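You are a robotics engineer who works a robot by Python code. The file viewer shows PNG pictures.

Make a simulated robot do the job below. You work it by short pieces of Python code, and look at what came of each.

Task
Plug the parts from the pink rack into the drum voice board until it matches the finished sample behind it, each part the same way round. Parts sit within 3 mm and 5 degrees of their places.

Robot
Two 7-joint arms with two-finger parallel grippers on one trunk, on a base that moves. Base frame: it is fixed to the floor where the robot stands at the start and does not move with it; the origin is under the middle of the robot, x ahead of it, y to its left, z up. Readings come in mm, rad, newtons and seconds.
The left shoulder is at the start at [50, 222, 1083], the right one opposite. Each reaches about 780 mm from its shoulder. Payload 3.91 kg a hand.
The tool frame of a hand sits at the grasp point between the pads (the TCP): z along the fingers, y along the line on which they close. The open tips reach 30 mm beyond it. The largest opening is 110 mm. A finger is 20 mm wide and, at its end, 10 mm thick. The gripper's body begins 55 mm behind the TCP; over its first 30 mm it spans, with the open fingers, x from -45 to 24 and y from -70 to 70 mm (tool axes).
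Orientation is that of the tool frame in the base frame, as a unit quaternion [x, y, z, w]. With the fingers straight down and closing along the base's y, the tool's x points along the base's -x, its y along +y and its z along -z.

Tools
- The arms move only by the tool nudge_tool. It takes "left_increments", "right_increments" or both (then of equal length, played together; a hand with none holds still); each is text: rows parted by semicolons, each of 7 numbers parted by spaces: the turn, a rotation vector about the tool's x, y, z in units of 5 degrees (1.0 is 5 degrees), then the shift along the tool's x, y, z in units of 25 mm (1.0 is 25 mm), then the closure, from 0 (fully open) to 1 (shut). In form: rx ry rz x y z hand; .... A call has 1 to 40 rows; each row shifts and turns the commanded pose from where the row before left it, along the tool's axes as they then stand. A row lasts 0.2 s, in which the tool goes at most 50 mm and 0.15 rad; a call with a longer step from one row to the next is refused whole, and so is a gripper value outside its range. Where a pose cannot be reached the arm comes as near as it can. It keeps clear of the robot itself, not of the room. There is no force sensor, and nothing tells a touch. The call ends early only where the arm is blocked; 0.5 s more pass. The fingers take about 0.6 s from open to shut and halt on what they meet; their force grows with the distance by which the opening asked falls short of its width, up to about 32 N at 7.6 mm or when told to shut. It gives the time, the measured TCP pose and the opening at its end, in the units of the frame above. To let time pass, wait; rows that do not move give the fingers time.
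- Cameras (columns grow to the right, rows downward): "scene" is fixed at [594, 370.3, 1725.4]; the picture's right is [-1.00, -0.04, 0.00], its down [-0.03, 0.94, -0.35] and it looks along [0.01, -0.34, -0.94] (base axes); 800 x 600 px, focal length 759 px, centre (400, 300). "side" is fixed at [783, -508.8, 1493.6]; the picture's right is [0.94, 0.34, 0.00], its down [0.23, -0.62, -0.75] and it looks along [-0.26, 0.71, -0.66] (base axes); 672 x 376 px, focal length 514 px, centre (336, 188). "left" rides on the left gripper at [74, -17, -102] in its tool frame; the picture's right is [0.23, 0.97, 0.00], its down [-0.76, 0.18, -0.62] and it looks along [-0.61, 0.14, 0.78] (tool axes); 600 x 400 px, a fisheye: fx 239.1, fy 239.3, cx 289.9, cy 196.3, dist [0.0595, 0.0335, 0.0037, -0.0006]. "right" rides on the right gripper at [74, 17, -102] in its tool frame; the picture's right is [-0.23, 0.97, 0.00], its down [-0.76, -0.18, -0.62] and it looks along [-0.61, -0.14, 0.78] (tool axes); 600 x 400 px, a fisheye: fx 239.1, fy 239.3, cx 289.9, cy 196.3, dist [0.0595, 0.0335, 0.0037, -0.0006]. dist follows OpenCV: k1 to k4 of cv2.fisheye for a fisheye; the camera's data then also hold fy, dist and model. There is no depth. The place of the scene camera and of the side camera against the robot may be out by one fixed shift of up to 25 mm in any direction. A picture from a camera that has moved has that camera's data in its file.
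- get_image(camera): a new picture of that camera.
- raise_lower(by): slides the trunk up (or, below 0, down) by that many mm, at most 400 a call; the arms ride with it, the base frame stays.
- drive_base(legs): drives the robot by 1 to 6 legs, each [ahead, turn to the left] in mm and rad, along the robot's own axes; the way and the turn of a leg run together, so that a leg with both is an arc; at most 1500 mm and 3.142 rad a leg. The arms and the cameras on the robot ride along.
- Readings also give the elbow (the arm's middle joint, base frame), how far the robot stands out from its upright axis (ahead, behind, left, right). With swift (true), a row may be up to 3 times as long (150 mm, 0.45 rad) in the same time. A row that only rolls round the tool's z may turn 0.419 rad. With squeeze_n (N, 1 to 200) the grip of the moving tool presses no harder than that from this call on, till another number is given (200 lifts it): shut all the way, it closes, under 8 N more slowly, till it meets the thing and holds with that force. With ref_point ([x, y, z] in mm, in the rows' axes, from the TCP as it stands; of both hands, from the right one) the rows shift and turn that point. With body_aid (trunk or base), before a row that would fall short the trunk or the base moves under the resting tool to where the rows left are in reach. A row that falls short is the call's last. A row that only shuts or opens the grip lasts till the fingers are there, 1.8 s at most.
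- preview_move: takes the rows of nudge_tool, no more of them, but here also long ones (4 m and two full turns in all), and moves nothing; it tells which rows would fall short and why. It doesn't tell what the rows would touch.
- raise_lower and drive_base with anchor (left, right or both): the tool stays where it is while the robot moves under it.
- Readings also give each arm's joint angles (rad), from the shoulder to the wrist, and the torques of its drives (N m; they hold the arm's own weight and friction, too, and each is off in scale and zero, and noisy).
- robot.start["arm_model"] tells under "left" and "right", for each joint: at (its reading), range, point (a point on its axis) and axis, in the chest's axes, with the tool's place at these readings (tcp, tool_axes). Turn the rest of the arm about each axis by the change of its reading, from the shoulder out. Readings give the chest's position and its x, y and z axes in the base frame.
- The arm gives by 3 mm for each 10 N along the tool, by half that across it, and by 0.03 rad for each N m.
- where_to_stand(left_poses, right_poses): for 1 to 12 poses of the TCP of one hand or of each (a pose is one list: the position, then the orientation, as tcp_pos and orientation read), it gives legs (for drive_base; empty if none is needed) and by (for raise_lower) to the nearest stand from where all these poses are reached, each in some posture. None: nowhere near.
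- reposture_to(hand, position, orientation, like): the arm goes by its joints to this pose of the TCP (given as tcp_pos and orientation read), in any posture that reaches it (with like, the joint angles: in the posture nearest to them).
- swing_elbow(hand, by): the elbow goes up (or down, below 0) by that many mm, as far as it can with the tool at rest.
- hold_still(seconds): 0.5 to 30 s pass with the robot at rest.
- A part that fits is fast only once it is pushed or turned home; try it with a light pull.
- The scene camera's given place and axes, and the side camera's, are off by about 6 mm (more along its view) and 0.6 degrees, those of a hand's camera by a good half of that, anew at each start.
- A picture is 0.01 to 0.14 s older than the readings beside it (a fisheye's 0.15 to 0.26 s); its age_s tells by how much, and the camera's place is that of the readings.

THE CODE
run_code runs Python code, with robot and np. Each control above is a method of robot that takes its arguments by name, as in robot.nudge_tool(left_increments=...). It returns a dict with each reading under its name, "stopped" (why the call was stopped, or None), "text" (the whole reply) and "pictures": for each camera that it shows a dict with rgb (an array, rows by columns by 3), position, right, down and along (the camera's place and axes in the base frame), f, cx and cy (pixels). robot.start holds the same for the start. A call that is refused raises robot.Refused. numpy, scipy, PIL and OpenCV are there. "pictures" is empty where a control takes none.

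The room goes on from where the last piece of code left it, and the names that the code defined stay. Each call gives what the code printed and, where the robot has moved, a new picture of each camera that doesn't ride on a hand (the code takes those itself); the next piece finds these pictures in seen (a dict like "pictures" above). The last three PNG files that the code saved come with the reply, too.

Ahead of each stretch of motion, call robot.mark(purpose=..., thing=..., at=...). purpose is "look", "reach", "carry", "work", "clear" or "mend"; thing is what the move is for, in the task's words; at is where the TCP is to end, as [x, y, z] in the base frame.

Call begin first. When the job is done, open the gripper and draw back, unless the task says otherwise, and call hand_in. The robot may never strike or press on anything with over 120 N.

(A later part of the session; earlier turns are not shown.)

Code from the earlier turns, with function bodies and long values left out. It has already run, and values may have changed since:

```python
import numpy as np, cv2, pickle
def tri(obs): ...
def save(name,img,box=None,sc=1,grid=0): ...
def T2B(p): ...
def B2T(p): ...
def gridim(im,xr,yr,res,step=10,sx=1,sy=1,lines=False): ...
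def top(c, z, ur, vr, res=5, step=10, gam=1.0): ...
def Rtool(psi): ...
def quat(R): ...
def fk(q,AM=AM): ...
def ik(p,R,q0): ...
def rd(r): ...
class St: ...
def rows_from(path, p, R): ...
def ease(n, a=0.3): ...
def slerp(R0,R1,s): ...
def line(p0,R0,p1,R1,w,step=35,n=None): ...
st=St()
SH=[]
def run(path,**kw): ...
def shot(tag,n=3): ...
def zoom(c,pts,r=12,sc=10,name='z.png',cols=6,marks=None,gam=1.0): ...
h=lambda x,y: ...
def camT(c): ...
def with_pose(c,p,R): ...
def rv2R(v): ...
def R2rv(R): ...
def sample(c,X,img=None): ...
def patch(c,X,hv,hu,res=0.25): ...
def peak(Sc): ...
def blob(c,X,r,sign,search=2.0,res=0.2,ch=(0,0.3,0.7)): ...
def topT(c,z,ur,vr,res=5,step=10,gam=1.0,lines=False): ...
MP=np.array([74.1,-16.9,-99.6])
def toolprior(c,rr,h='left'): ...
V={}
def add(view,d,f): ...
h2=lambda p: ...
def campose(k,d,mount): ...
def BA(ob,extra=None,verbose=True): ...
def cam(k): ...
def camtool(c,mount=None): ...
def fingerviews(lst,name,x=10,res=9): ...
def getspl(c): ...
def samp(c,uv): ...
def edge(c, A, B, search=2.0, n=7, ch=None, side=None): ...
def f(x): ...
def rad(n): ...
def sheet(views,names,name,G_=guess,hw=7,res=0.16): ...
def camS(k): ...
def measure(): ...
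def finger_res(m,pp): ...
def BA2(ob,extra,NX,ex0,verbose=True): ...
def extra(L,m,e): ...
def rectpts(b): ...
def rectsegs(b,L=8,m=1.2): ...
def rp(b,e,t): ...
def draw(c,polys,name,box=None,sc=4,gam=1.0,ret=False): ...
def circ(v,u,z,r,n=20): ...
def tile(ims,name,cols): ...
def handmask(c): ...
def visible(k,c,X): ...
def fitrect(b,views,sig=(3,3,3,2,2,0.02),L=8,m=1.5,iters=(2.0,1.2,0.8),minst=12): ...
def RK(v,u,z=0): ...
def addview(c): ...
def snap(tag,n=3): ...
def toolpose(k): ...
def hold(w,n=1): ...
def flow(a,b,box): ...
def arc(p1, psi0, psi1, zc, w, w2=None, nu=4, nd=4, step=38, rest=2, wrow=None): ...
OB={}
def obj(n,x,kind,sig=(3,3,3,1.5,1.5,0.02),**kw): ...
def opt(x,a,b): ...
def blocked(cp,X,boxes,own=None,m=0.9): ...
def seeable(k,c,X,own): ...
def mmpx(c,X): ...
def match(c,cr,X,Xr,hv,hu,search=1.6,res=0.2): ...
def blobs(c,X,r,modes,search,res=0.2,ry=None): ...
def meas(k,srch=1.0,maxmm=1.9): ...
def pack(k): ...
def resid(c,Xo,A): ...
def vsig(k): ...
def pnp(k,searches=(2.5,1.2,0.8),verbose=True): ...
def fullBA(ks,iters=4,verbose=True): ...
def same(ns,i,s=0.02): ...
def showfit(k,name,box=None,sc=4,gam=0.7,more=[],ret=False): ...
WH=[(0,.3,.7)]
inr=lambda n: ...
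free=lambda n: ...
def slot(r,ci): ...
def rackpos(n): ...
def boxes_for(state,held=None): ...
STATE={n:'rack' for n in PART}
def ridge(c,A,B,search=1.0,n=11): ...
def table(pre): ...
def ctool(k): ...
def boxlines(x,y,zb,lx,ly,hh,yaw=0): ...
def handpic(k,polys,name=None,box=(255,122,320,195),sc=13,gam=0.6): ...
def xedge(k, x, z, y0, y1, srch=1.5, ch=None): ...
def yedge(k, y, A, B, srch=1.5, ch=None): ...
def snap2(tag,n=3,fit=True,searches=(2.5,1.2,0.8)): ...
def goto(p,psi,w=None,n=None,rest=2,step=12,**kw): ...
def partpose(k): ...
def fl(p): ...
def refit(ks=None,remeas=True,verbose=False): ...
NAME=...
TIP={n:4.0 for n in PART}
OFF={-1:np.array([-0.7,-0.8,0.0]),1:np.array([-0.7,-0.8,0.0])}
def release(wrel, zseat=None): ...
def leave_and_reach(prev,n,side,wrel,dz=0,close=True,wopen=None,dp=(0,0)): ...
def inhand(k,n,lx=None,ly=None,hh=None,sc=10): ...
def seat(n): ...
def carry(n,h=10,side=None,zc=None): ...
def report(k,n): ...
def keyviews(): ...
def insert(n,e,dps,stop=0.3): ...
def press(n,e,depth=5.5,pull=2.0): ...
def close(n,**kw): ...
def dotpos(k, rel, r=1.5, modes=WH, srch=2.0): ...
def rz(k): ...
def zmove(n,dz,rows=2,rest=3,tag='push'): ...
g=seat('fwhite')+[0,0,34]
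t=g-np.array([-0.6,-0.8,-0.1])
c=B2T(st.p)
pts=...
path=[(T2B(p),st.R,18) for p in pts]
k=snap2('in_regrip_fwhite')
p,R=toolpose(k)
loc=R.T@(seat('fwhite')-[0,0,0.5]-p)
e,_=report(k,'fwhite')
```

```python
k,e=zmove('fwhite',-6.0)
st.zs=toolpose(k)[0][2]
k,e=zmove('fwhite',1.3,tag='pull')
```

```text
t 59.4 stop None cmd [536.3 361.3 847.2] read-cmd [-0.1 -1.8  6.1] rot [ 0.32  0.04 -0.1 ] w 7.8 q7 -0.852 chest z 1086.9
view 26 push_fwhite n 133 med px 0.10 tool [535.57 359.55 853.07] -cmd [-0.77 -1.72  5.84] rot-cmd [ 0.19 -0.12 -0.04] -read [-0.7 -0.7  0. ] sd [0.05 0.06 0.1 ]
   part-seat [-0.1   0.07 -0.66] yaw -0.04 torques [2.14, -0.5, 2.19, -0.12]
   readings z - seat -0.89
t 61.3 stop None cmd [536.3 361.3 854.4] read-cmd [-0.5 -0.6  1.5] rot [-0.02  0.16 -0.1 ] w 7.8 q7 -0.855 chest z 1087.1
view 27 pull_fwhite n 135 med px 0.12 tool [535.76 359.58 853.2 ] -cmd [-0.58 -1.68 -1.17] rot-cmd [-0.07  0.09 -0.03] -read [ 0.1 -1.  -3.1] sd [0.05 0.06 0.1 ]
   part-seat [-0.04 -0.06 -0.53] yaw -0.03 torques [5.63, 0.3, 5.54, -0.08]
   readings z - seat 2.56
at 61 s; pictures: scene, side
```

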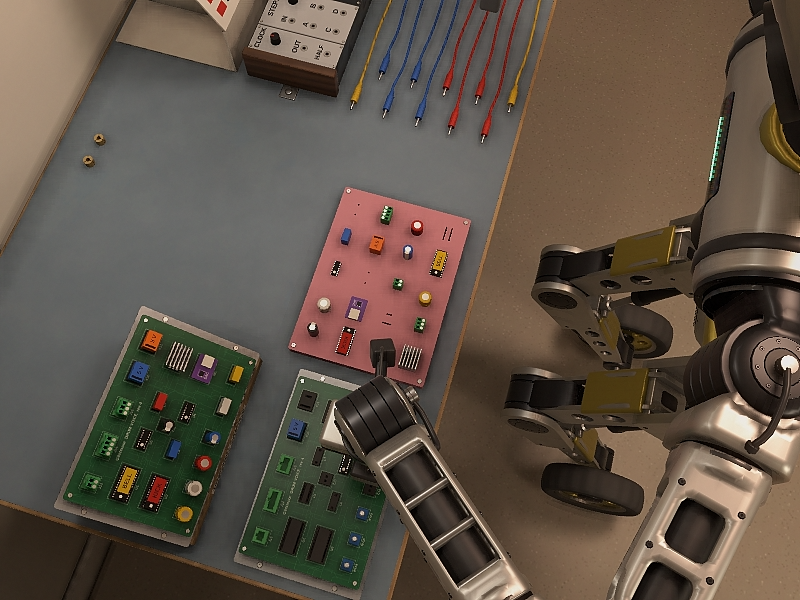

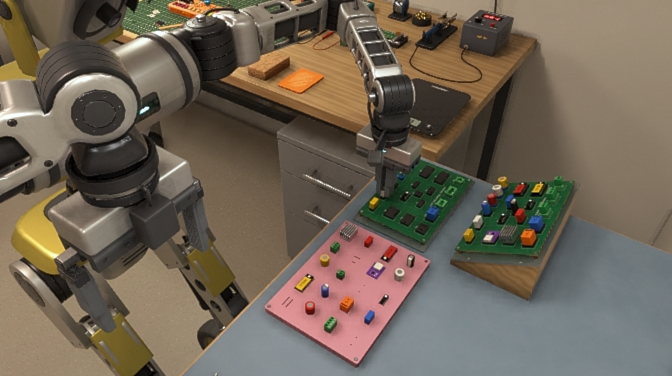

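```python
def wait(n,s=0.5):
    r=robot.hold_still(seconds=s); st.r=rd(r); st.r['cmd_p']=st.p.copy(); st.r['cmd_R']=st.R.copy()
    k=snap2('pull_wait_'+n); V[k]['vs']=np.array([1,1,1.5,2,2,2.]); e,_=report(k,n); print('   t',r['time'],'readings z - seat %.2f'%(rz(k)-st.zs)); return k,e
k,e=wait('fwhite')
for j in range(21,k+1):
    rr=V[j]['rd']; print(j,V[j]['tag'],'cmd',rr['cmd_p'][2].round(2),'vision',toolpose(j)[0][2].round(2),'tcp',rr['left_tcp_pos'][2],'cam',(V[j]['position']-toolpose(j)[1]@MP)[2].round(2),'fk',(rr['chest position'][2]+fk(rr['left_joint angles'])[0][2]).round(2),rr['chest position'][2],rr['right_tcp_pos'],V[j]['age_s'])
tile([inhand(j,'fwhite') for j in (k-2,k)],'a.png',2)
```

```text
view 28 pull_wait_fwhite n 134 med px 0.11 tool [535.96 359.76 855.47] -cmd [-0.38 -1.5   1.1 ] rot-cmd [-0.12  0.08 -0.03] -read [ 0.3 -0.9 -0.5] sd [0.05 0.06 0.1 ]
   part-seat [0.17 0.09 1.74] yaw -0.03 torques [5.0, 0.12, 5.41, 0.11]
   t 61.8 readings z - seat 2.37
21 hover_fyellow cmd 862.46 vision 862.03 tcp 863.1 cam 862.84 fk 862.43 1088.4 [495.8, -275.8, 1108.2] 0.248
22 in_fyellow cmd 854.19 vision 854.34 tcp 852.2 cam 853.79 fk 854.37 1088.4 [495.9, -275.8, 1108.1] 0.243
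23 push_fyellow cmd 847.76 vision 852.74 tcp 852.6 cam 853.87 fk 851.91 1087.8 [493.8, -275.5, 1106.5] 0.238
24 pull_fyellow cmd 854.04 vision 852.68 tcp 852.6 cam 854.36 fk 852.01 1087.6 [494.5, -277.5, 1108.3] 0.234
25 in_regrip_fwhite cmd 853.33 vision 853.23 tcp 853.4 cam 853.6 fk 853.04 1087.7 [494.4, -277.6, 1108.1] 0.255
26 push_fwhite cmd 847.23 vision 853.07 tcp 853.3 cam 852.72 fk 851.01 1086.9 [494.6, -276.4, 1107.7] 0.251
27 pull_fwhite cmd 854.37 vision 853.2 tcp 855.9 cam 856.63 fk 854.35 1087.1 [494.5, -276.6, 1108.1] 0.227
28 pull_wait_fwhite cmd 854.37 vision 855.47 tcp 855.7 cam 856.27 fk 854.35 1087.1 [494.6, -276.6, 1107.8] 0.235
x from bottom front -1.31 top front -1.81 top rear -1.25 | y sides -4.07 4.11 mid 0.02
x from bottom front -1.38 top front -1.82 top rear -1.31 | y sides -4.04 4.19 mid 0.08
at 62 s; pictures: scene, side, a.png
```

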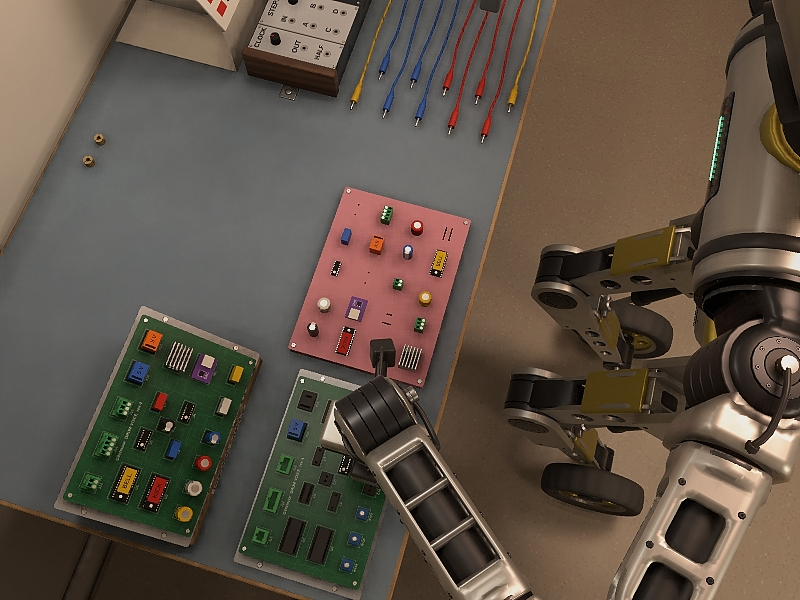

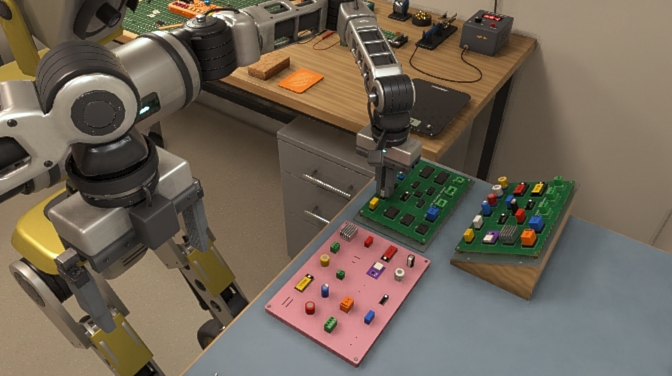

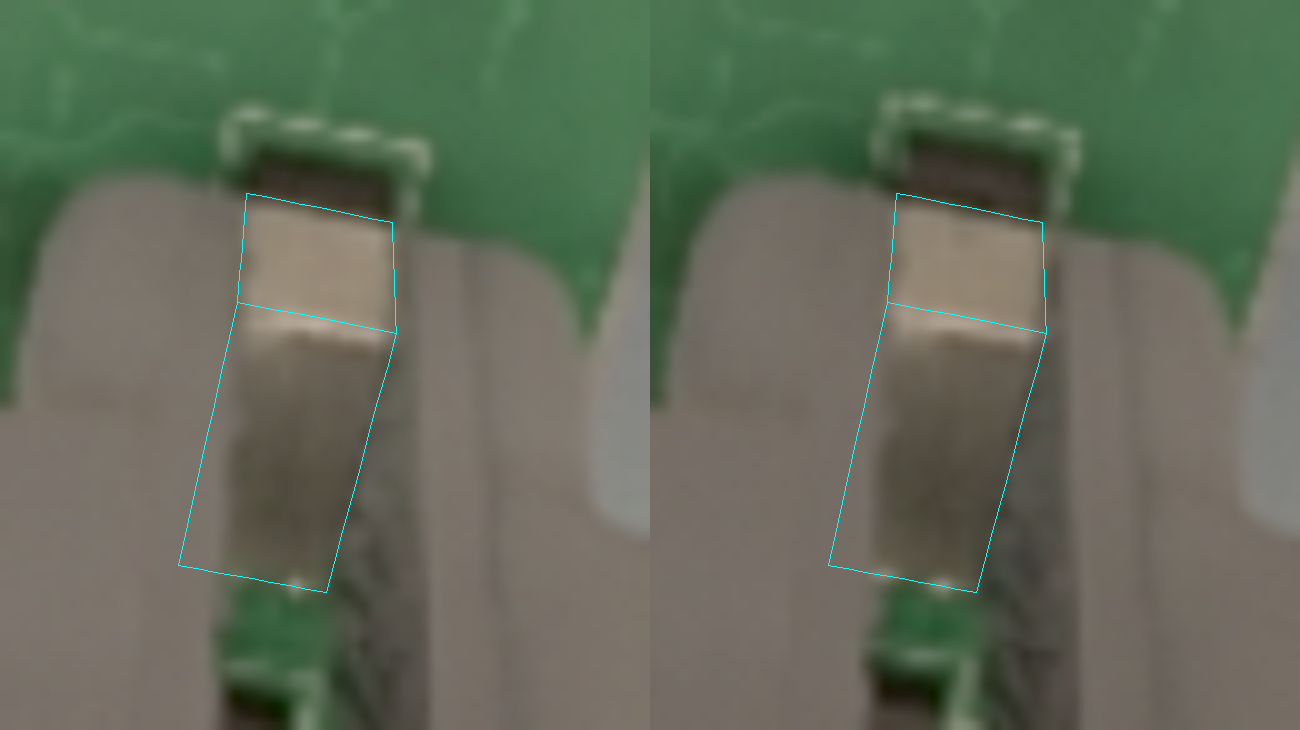

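```python
def presshome(n,depth=7.0,end=-0.5):
    c=B2T(st.p); z0=c[2]; zs=st.zs
    zz=[z0+(zs-depth-z0)*0.4,z0+(zs-depth-z0)*0.8,zs-depth,zs-depth,zs-depth,zs-depth]
    run([(T2B([c[0],c[1],z]),st.R,st.w) for z in zz]); k=snap2('push_'+n); V[k]['vs']=np.array([1,1,1,2,2,2.])
    e,dps=report(k,n); st.zs=toolpose(k)[0][2]; return k,e
k,e=presshome('fwhite')
def unload_open(prev,wrel):
    c=B2T(st.p); robot.mark(purpose='clear',thing=NAME[prev],at=fl([c[0],c[1],st.zs+20]))
    path=[]
    if c[2]<st.zs-1: path=[(T2B([c[0],c[1],st.zs-0.6]),st.R,st.w)]
    p=path[-1][0] if path else st.p
    run(path+[(p,st.R,wrel)]); STATE[prev]='board'; st.held=None
```

```text
t 63.0 stop None cmd [536.3 361.3 846.1] read-cmd [ 0.5 -0.6  6.3] rot [-0.05 -0.25 -0.1 ] w 7.8 q7 -0.855 chest z 1088.2
view 29 push_fwhite n 134 med px 0.11 tool [535.62 359.62 852.73] -cmd [-0.72 -1.65  6.66] rot-cmd [-0.08 -0.33 -0.06] -read [-1.  -0.8 -0. ] sd [0.05 0.06 0.1 ]
   part-seat [ 0.07 -0.03 -1.  ] yaw -0.06 torques [1.78, 0.3, 1.71, -0.17]
at 63 s; pictures: scene, side
```

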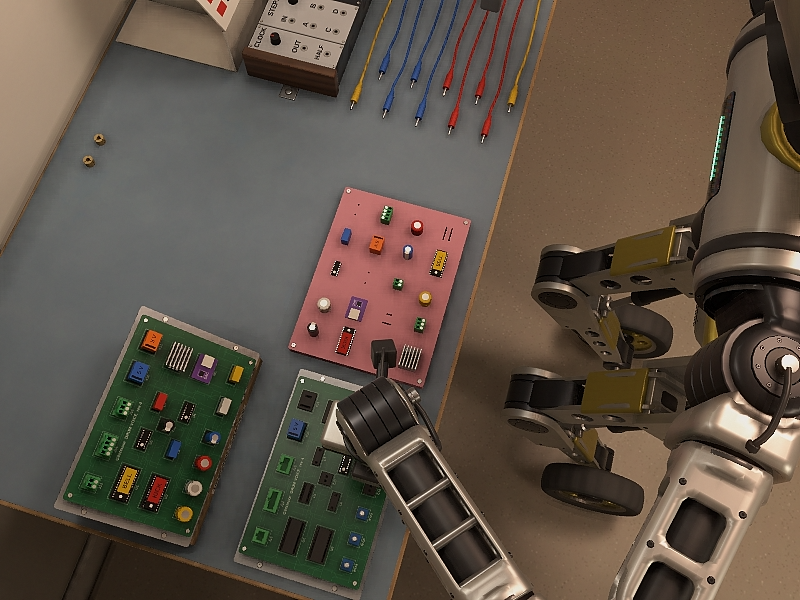

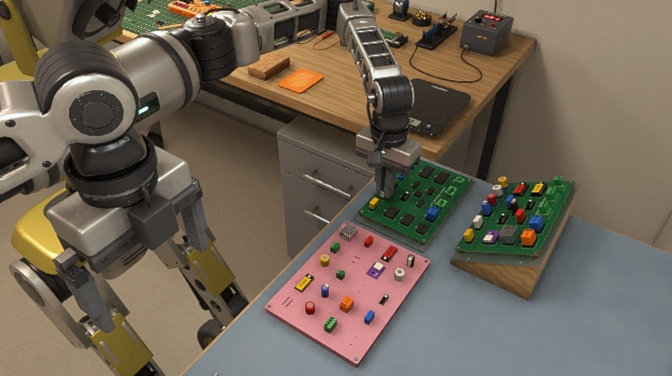

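```python
inhand(k,'fwhite')
unload_open('fwhite',17)
g=seat('fyellow')+[0,0,13.6+30]; robot.mark(purpose='mend',thing=NAME['fyellow'],at=fl(g))
t=g-np.array([-0.7,-0.6,0]); c=B2T(st.p)
pts=[([c[0],c[1],857],17),([c[0],c[1],865],17),([c[0],c[1]-8,870],17),([t[0],t[1]+12,870],0),([t[0],t[1]+1,868],0),([t[0],t[1],864],0),([t[0],t[1],t[2]-2],0),([t[0],t[1],t[2]-5.5],0)]+[([t[0],t[1],t[2]-7],0)]*3
run([(T2B(p),st.R,w) for p,w in pts]); k=snap2('push_top_fyellow'); V[k]['vs']=np.array([1,1,1,2,2,2.]); print(toolpose(k)[0]-g,st.r['left_joint torques'])
save('a.png',255*(SH[k]['rgb']/255)**0.7,(200,60,380,220),6)
```

```text
x from bottom front -1.41 top front -1.81 top rear -1.32 | y sides -4.04 4.20 mid 0.08
t 64.4 stop None cmd [536.3 361.3 852.1] read-cmd [-0.2 -1.2 -0.7] rot [-0.14 -0.18 -0.1 ] w 16.8 q7 -0.855 chest z 1088.6
t 66.7 stop None cmd [536.5 321.2 855.8] read-cmd [-0.4 -1.4  6.7] rot [ 0.06 -0.48 -0.03] w 0.0 q7 -0.709 chest z 1091.2
view 30 push_top_fyellow n 122 med px 0.12 tool [535.66 320.46 862.64] -cmd [-0.81 -0.74  6.82] rot-cmd [ 0.09 -0.51  0.01] -read [ 0.2 -0.  -0.7] sd [0.07 0.07 0.11]
[-0.1126 -0.14   -0.1844] [1.95, -0.65, 1.49, -0.18, -0.08, -0.57, -0.01]
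at 67 s; pictures: scene, side, a.png
```

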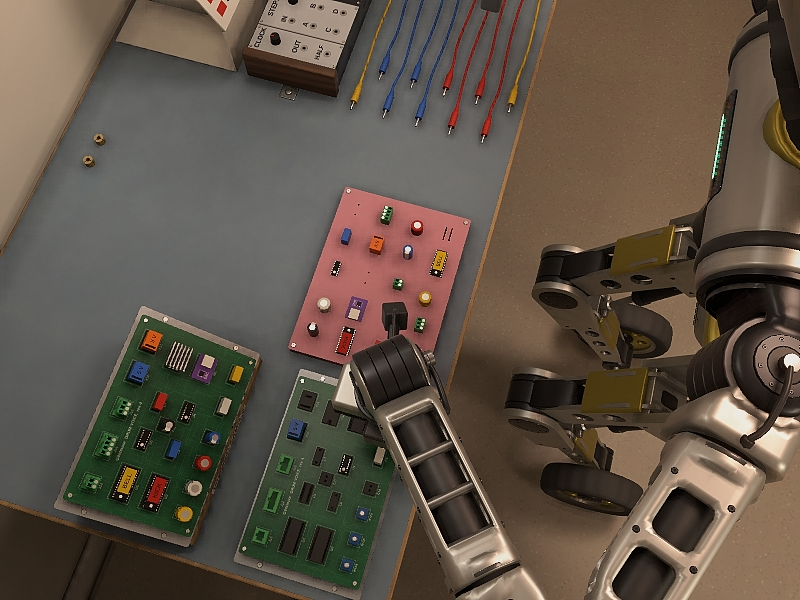

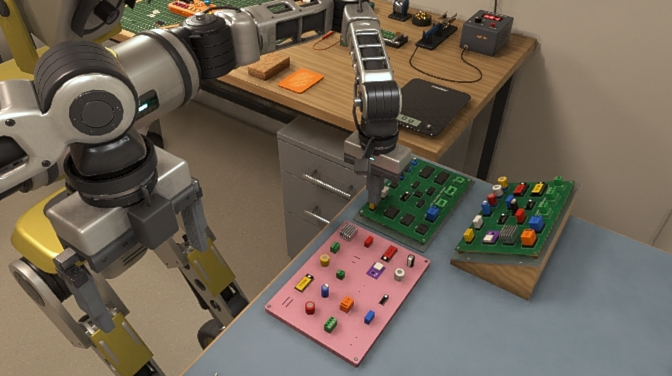

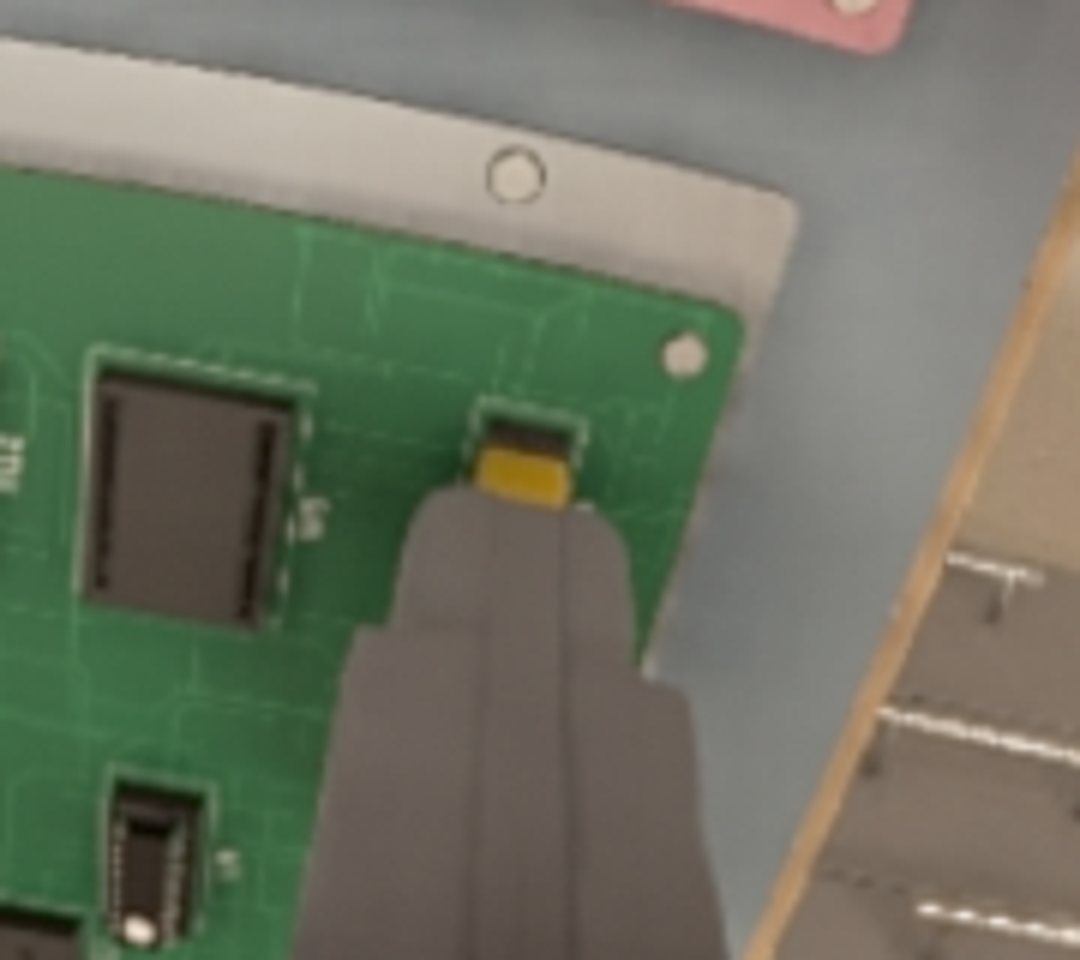

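```python
TIP.update(chipA=1.1,bell=1.2,kick=1.2)
OFF[-1]=np.array([-0.6,-0.2,-0.1])
k=leave_and_reach(None,'chipA',-1,0,wopen=19)
print(dotpos(k,np.array([-6.13,0,-4.7])))
tile([inhand(k,'chipA',19,6.4,4.6),showfit(k,None,(120,0,450,240),3,ret=True)],'a.png',2)
```

```text
t 72.0 stop None cmd [661.7 145.6 844.1] read-cmd [ 0.2 -1.2  1.1] rot [-0.05 -0.25 -0.3 ] w 7.3 q7 -0.545 chest z 1093.2
view 31 grip_chipA n 53 med px 0.13 tool [660.55 145.06 844.46] -cmd [-1.13 -0.52  0.37] rot-cmd [ 0.   -0.04 -0.08] -read [-0.7  0.3 -1.5] sd [0.05 0.06 0.11]
slot in tool frame [-0.32 -0.51 31.57]
None
x from bottom front -0.63 top front nan top rear -0.39 | y sides -3.08 2.92 mid -0.08
at 72 s; pictures: scene, side, a.png
```

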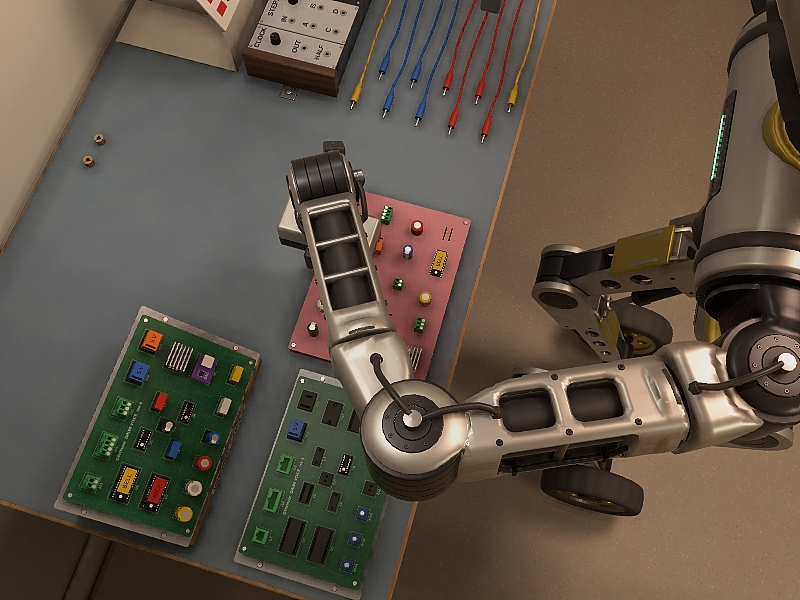

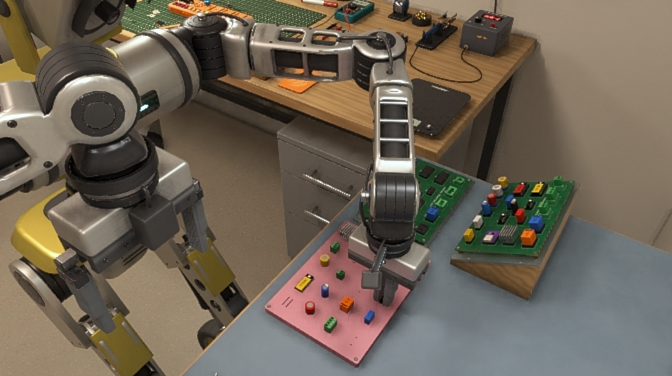

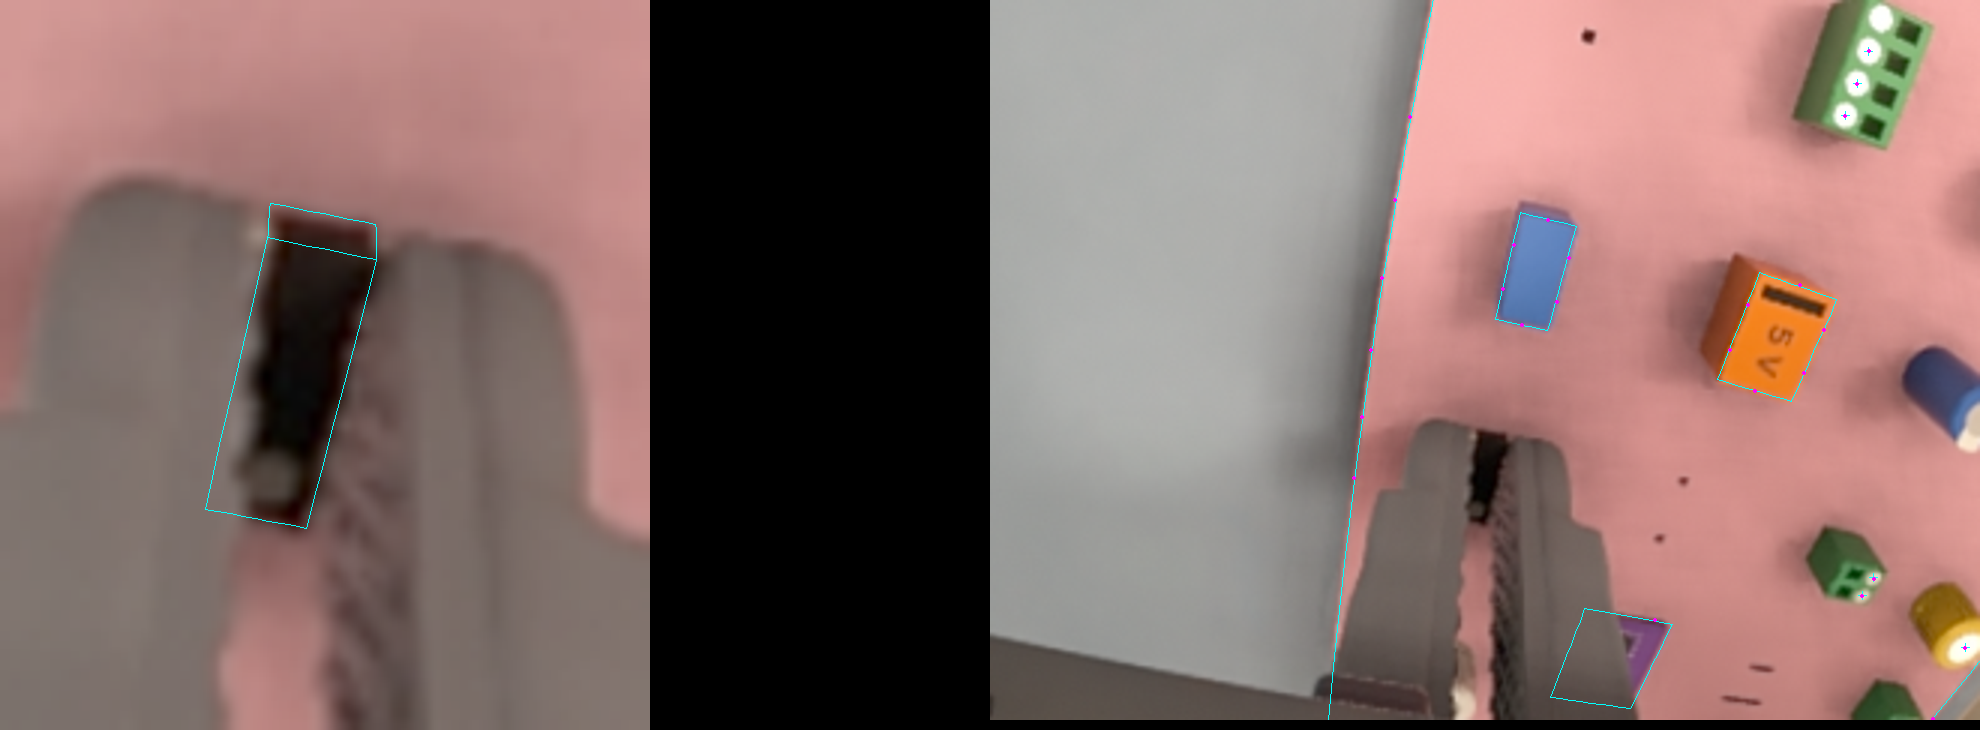

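```python
ZADD=0.1
st.held[0]=-0.4; OFF[-1]=np.array([-0.9,-0.7,-0.2])
k=carry('chipA',h=9)
refit(keyviews()); e,dps=report(k,'chipA')
tile([inhand(k,'chipA',19,6.4,4.6),showfit(k,None,(120,0,450,240),3,ret=True)],'a.png',2); table(('s_','pcb'))
```

```text
t 76.0 stop None cmd [606.4 424.6 859.8] read-cmd [ 0.8 -0.2 -0.2] rot [ 0.09 -0.07 -0.26] w 7.3 q7 -1.15 chest z 1094.3
view 32 hover_chipA n 143 med px 0.17 tool [605.48 423.51 860.09] -cmd [-0.88 -1.12  0.28] rot-cmd [ 0.01 -0.03 -0.14] -read [-1.4 -0.8 -0.2] sd [0.05 0.05 0.07]
   part-seat [ 0.04 -0.42  9.49] yaw -0.14 torques [6.99, -0.19, 6.05, -0.28]
   part-seat [ 0.04 -0.4   9.57] yaw -0.11 torques [6.99, -0.19, 6.05, -0.28]
x from bottom front -0.45 top front -0.75 top rear nan | y sides -3.39 3.16 mid -0.12
pcb [587.84 401.1  814.02 143.72 216.82] 0.05 [0.16 0.23 0.22] 552
s_t2 [639.66 484.02 821.57  15.13  14.99] 0.05 [0.24 0.3  0.24] 1
s_t4 [639.66 444.12 821.57  15.13  24.02] 0.05 [0.19 0.28 0.24] 19
s_t3 [639.63 400.5  821.57  15.12  20.03] 0.05 [0.17 0.23 0.24] 115
s_brelay [639.65 358.66 818.99  17.96  22.94] 0.05 [0.16 0.21 0.2 ] 15
s_orelay [639.73 320.88 818.99  17.96  22.94] 0.05 [0.15 0.2  0.21] 214
s_bell [605.25 474.1  818.99  20.17  38.28] 0.05 [0.21 0.29 0.21] 1
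s_chipA [605.63 424.46 818.99  12.31  22.8 ] 0.05 [0.18 0.25 0.21] 56
s_fred [605.77 380.67 818.99   8.93  21.06] 0.05 [0.15 0.22 0.21] 139
s_sink [605.8  326.76 818.99  17.88  28.02] 0.05 [0.14 0.19 0.21] 278
s_cblack [588.56 402.55 818.99  14.15  13.99] 0.05 [0.17 0.23 0.21] 38
s_kick [571.45 474.02 818.99  20.17  38.28] 0.05 [0.21 0.29 0.21] 3
s_fblue [571.78 424.47 818.99   8.94  21.06] 0.05 [0.17 0.25 0.21] 25
s_chipD [571.8  380.45 818.98  12.31  22.8 ] 0.05 [0.15 0.22 0.21] 77
s_dac [571.88 326.62 818.99  21.8   28.02] 0.05 [0.14 0.19 0.21] 316
s_ky [536.09 486.38 821.74  12.79  12.4 ] 0.05 [0.26 0.31 0.26] 3
s_kw [536.07 457.08 821.74  12.79  12.4 ] 0.05 [0.22 0.27 0.26] 6
s_kr [536.13 427.91 821.74  12.79  12.4 ] 0.05 [0.2  0.25 0.26] 20
s_cblue [535.78 398.51 818.99  14.15  13.99] 0.05 [0.18 0.23 0.21] 34
s_fwhite [535.88 360.54 818.99   8.94  21.06] 0.05 [0.16 0.21 0.21] 60
s_fyellow [535.9  320.63 818.99   8.93  21.06] 0.05 [0.15 0.2  0.21] 109
at 76 s; pictures: scene, side, a.png
```

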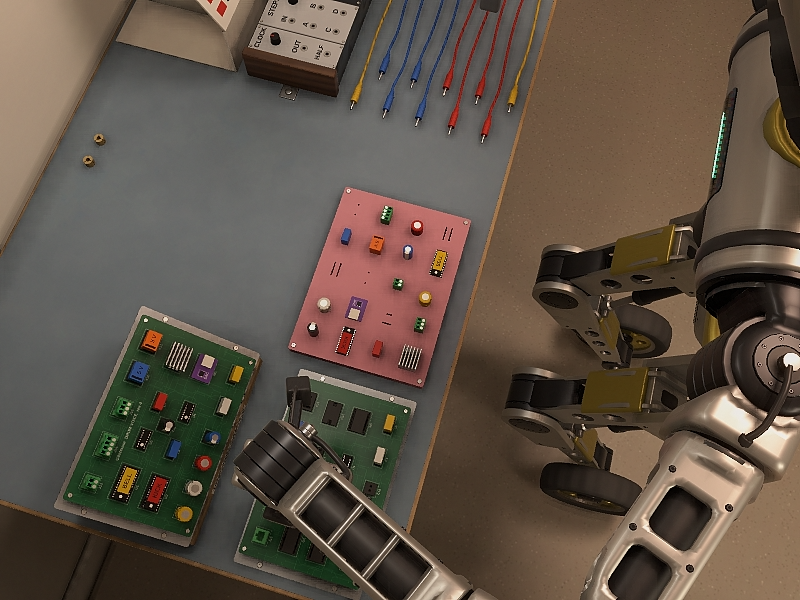

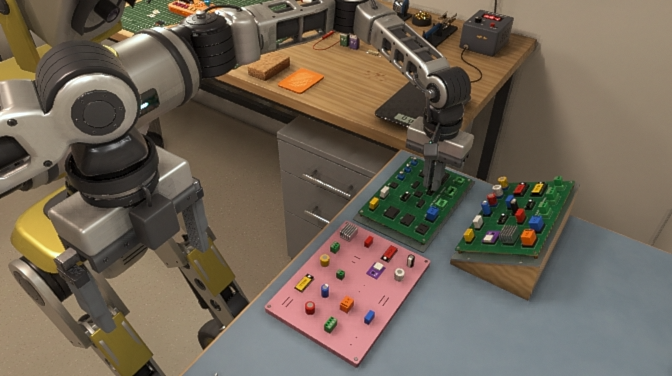

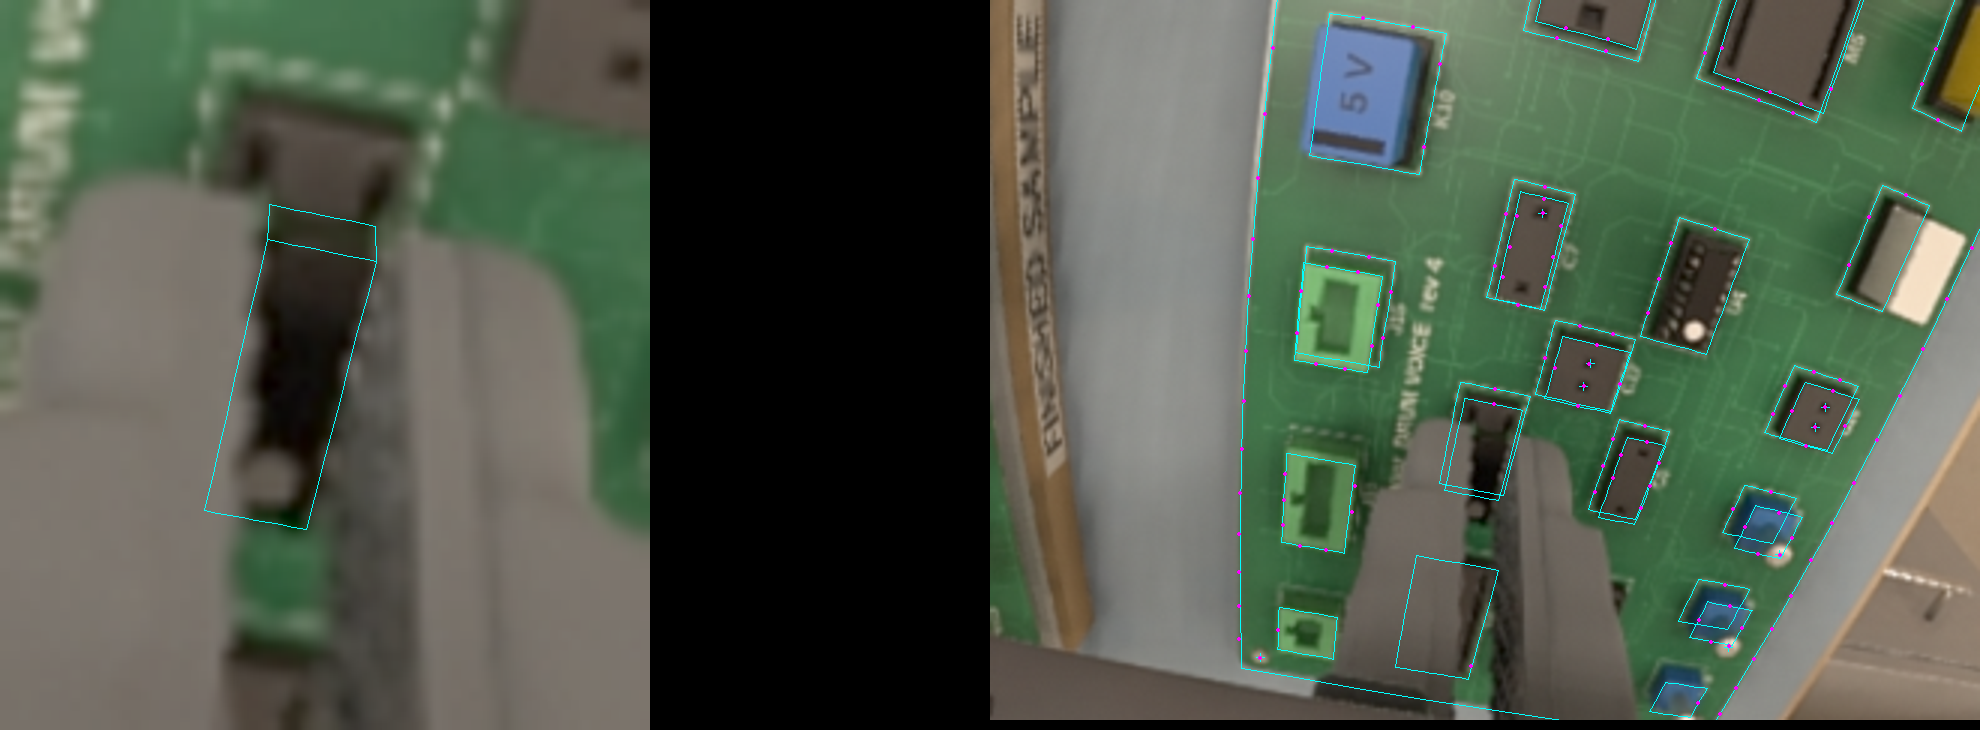

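```python
def plug(n,e,depth=7.0,stop=0.5,lim=1.6):
    k,e,dps=insert(n,e,0,stop=stop)
    st.zs=toolpose(k)[0][2]-e[2]
    if e[2]>lim: print('   NOT IN'); return k,e,False
    k,e=presshome(n,depth); return k,e,True
k,e,ok=plug('chipA',e)
if ok:
    k,e=zmove('chipA',2.2,rows=2,rest=5,tag='pull')
tile([inhand(k,'chipA',19,6.4,4.6)],'a.png',1)
```

```text
t 77.3 stop None cmd [606.3 425.  850.7] read-cmd [-0.8 -1.   0.3] rot [ 0.09 -0.07 -0.26] w 7.3 q7 -1.15 chest z 1094.3
view 33 in_chipA n 126 med px 0.14 tool [605.33 424.33 851.38] -cmd [-1.   -0.7   0.64] rot-cmd [-0.01 -0.07 -0.1 ] -read [-0.3 -0.1  0.1] sd [0.05 0.05 0.07]
   part-seat [-0.27  0.27  0.71] yaw -0.08 torques [7.03, 0.02, 5.9, -0.12]
t 78.6 stop None cmd [606.3 425.  843.7] read-cmd [-0.5 -0.4  4.1] rot [ 0.34 -0.12 -0.03] w 7.3 q7 -1.148 chest z 1094.7
view 34 push_chipA n 120 med px 0.13 tool [605.72 424.38 849.28] -cmd [-0.6  -0.66  5.62] rot-cmd [ 0.22 -0.1  -0.03] -read [-0.4 -0.7  0.4] sd [0.04 0.04 0.07]
   part-seat [ 0.15  0.44 -1.38] yaw -0.01 torques [4.39, -0.62, 3.75, 0.34]
t 80.1 stop None cmd [606.3 425.  851.5] read-cmd [-0.5 -0.2 -3.7] rot [ 0.07  0.09 -0.1 ] w 7.3 q7 -1.148 chest z 1094.1
view 35 pull_chipA n 121 med px 0.13 tool [605.8  424.48 849.27] -cmd [-0.53 -0.56 -2.21] rot-cmd [ 0.05  0.05 -0.09] -read [-0.4 -0.6  0.5] sd [0.04 0.04 0.07]
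   part-seat [ 0.14  0.44 -1.39] yaw -0.08 torques [8.6, -0.73, 7.82, 0.37]
   readings z - seat -0.44
x from bottom front -0.63 top front 0.16 top rear nan | y sides -3.47 3.02 mid -0.23
at 80 s; pictures: scene, side, a.png
```

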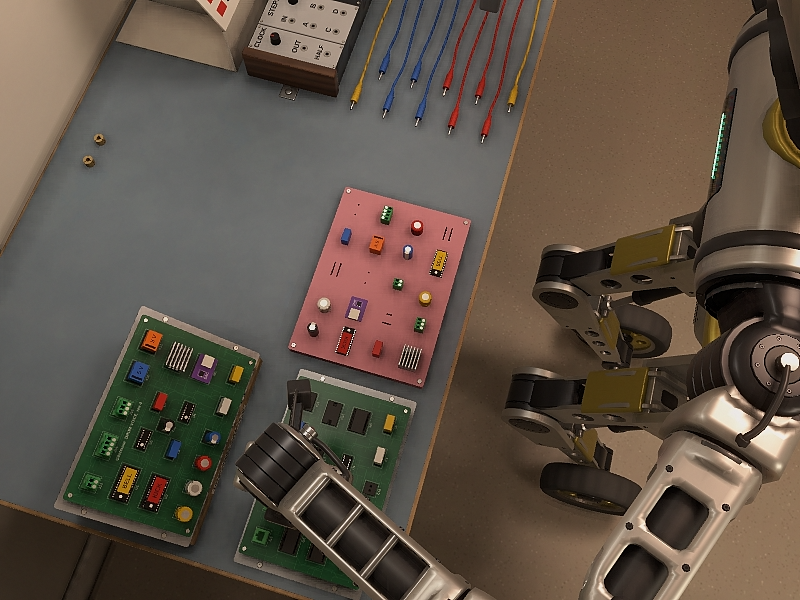

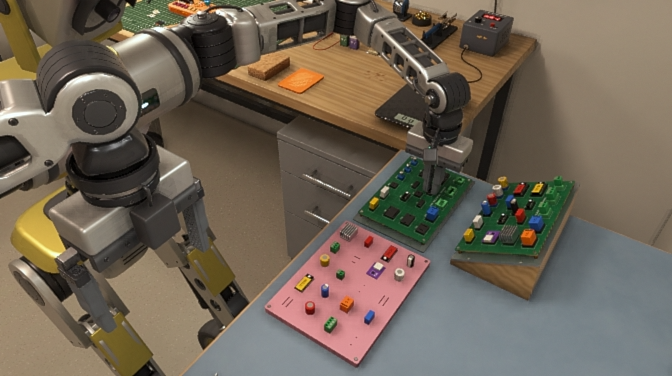

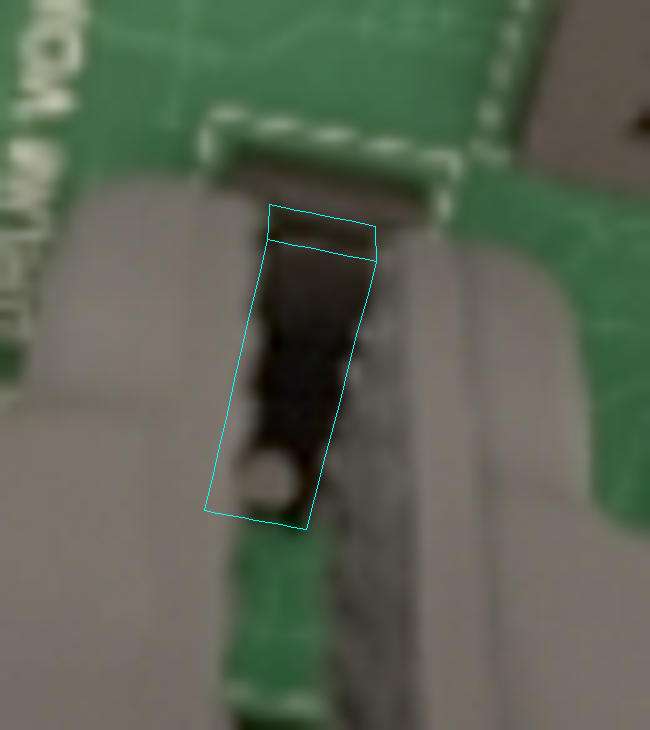

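```python
def tri_blob(X,r,modes,views,srch=2.0,own=None,minst=15,verbose=True):
    X=np.array(X,float)
    for it in range(2):
        obs=[];ks_=[]
        for k in views:
            c=camS(k)
            if not seeable(k,c,[X+[a*r,b*r,0] for a,b in[(1,1),(1,-1),(-1,1),(-1,-1)]],own): continue
            b=blobs(c,X,r,modes,srch)
            if b and b[1]>minst: obs.append((c,b[0])); ks_.append(k)
        if len(obs)<2: return None
        X,e=tri(obs)
    if verbose: print(ks_,[float(np.abs(q).max()) for q in e])
    return X
x=OB['s_chipD']['x']
X=tri_blob(x[:3]+[0,6.1,4.7],1.5,WH,range(21,36),own='chipD'); print(X-x[:3])
print(flow(SH[31]['rgb'],SH[32]['rgb'],(279,150,289,172)),flow(SH[32]['rgb'],SH[33]['rgb'],(279,150,289,172)),flow(SH[33]['rgb'],SH[34]['rgb'],(279,150,289,172)))
tile([handpic(j,[],box=(268,135,303,182),sc=9,gam=0.5) for j in (16,17,18,19,31,32,33,34)],'a.png',4)
```

```text
[25, 26, 27, 28, 29, 30, 32, 33, 34, 35] [0.1, 0.0, 0.1, 0.1, 0.1, 0.1, 0.1, 0.1, 0.1, 0.1]
[-0.0017  6.2495  4.4284]
[-0.02 -0.47] [-0.02 -0.02] [-0.01  0.08]
at 80 s; pictures: a.png
```

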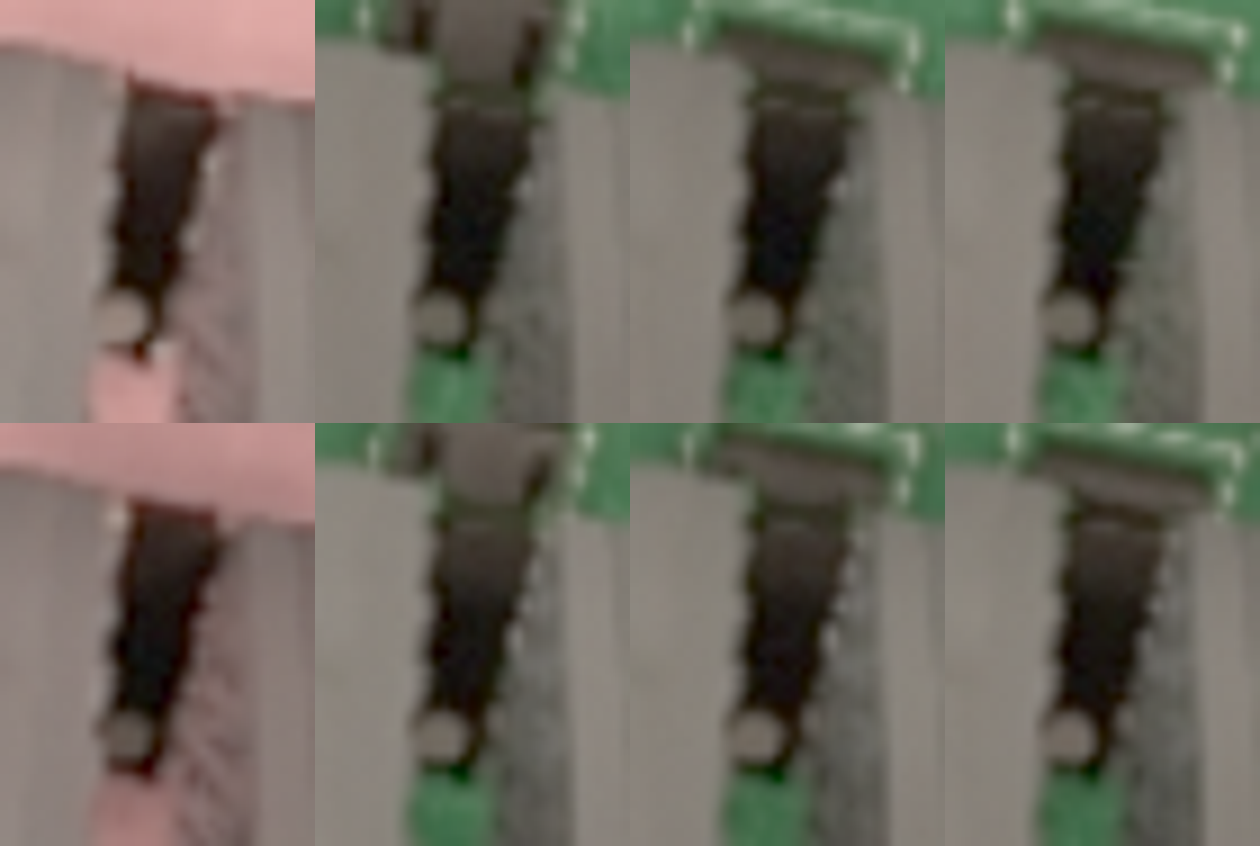

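```python
def nxt(prev,n,side,wrel,**kw):
    unload_open(prev,wrel)
    return leave_and_reach(None,n,side,wrel,**kw)
OFF[-1]=np.array([-0.6,-0.3,-0.1])
k=nxt('chipA','bell',-1,16)
print(dotpos(k,np.array([-14.08,0,-4.7]),1.6))
tile([inhand(k,'bell',35.6,14,4.6),showfit(k,None,(120,0,450,240),3,ret=True)],'a.png',2)
```

```text
t 80.9 stop None cmd [606.3 425.  851.5] read-cmd [ 1.4 -2.  -0.9] rot [ 0.23  0.11 -0.1 ] w 16.1 q7 -1.148 chest z 1094.2
t 85.9 stop None cmd [536.2 100.5 844.3] read-cmd [ 0.3 -0.6 -0.3] rot [ 0.16  0.02 -0.15] w 14.7 q7 -0.073 chest z 1091.0
view 36 grip_bell n 43 med px 0.07 tool [535.51 100.72 844.46] -cmd [-0.66  0.21  0.2 ] rot-cmd [ 0.11 -0.03 -0.09] -read [-0.1  1.1  0.2] sd [0.06 0.06 0.11]
slot in tool frame [ 0.57 -0.04 31.5 ]
[ 0.72 -0.   31.5 ]
x from bottom front 0.35 top front nan top rear 1.03 | y sides -6.81 6.48 mid -0.17
at 86 s; pictures: scene, side, a.png
```

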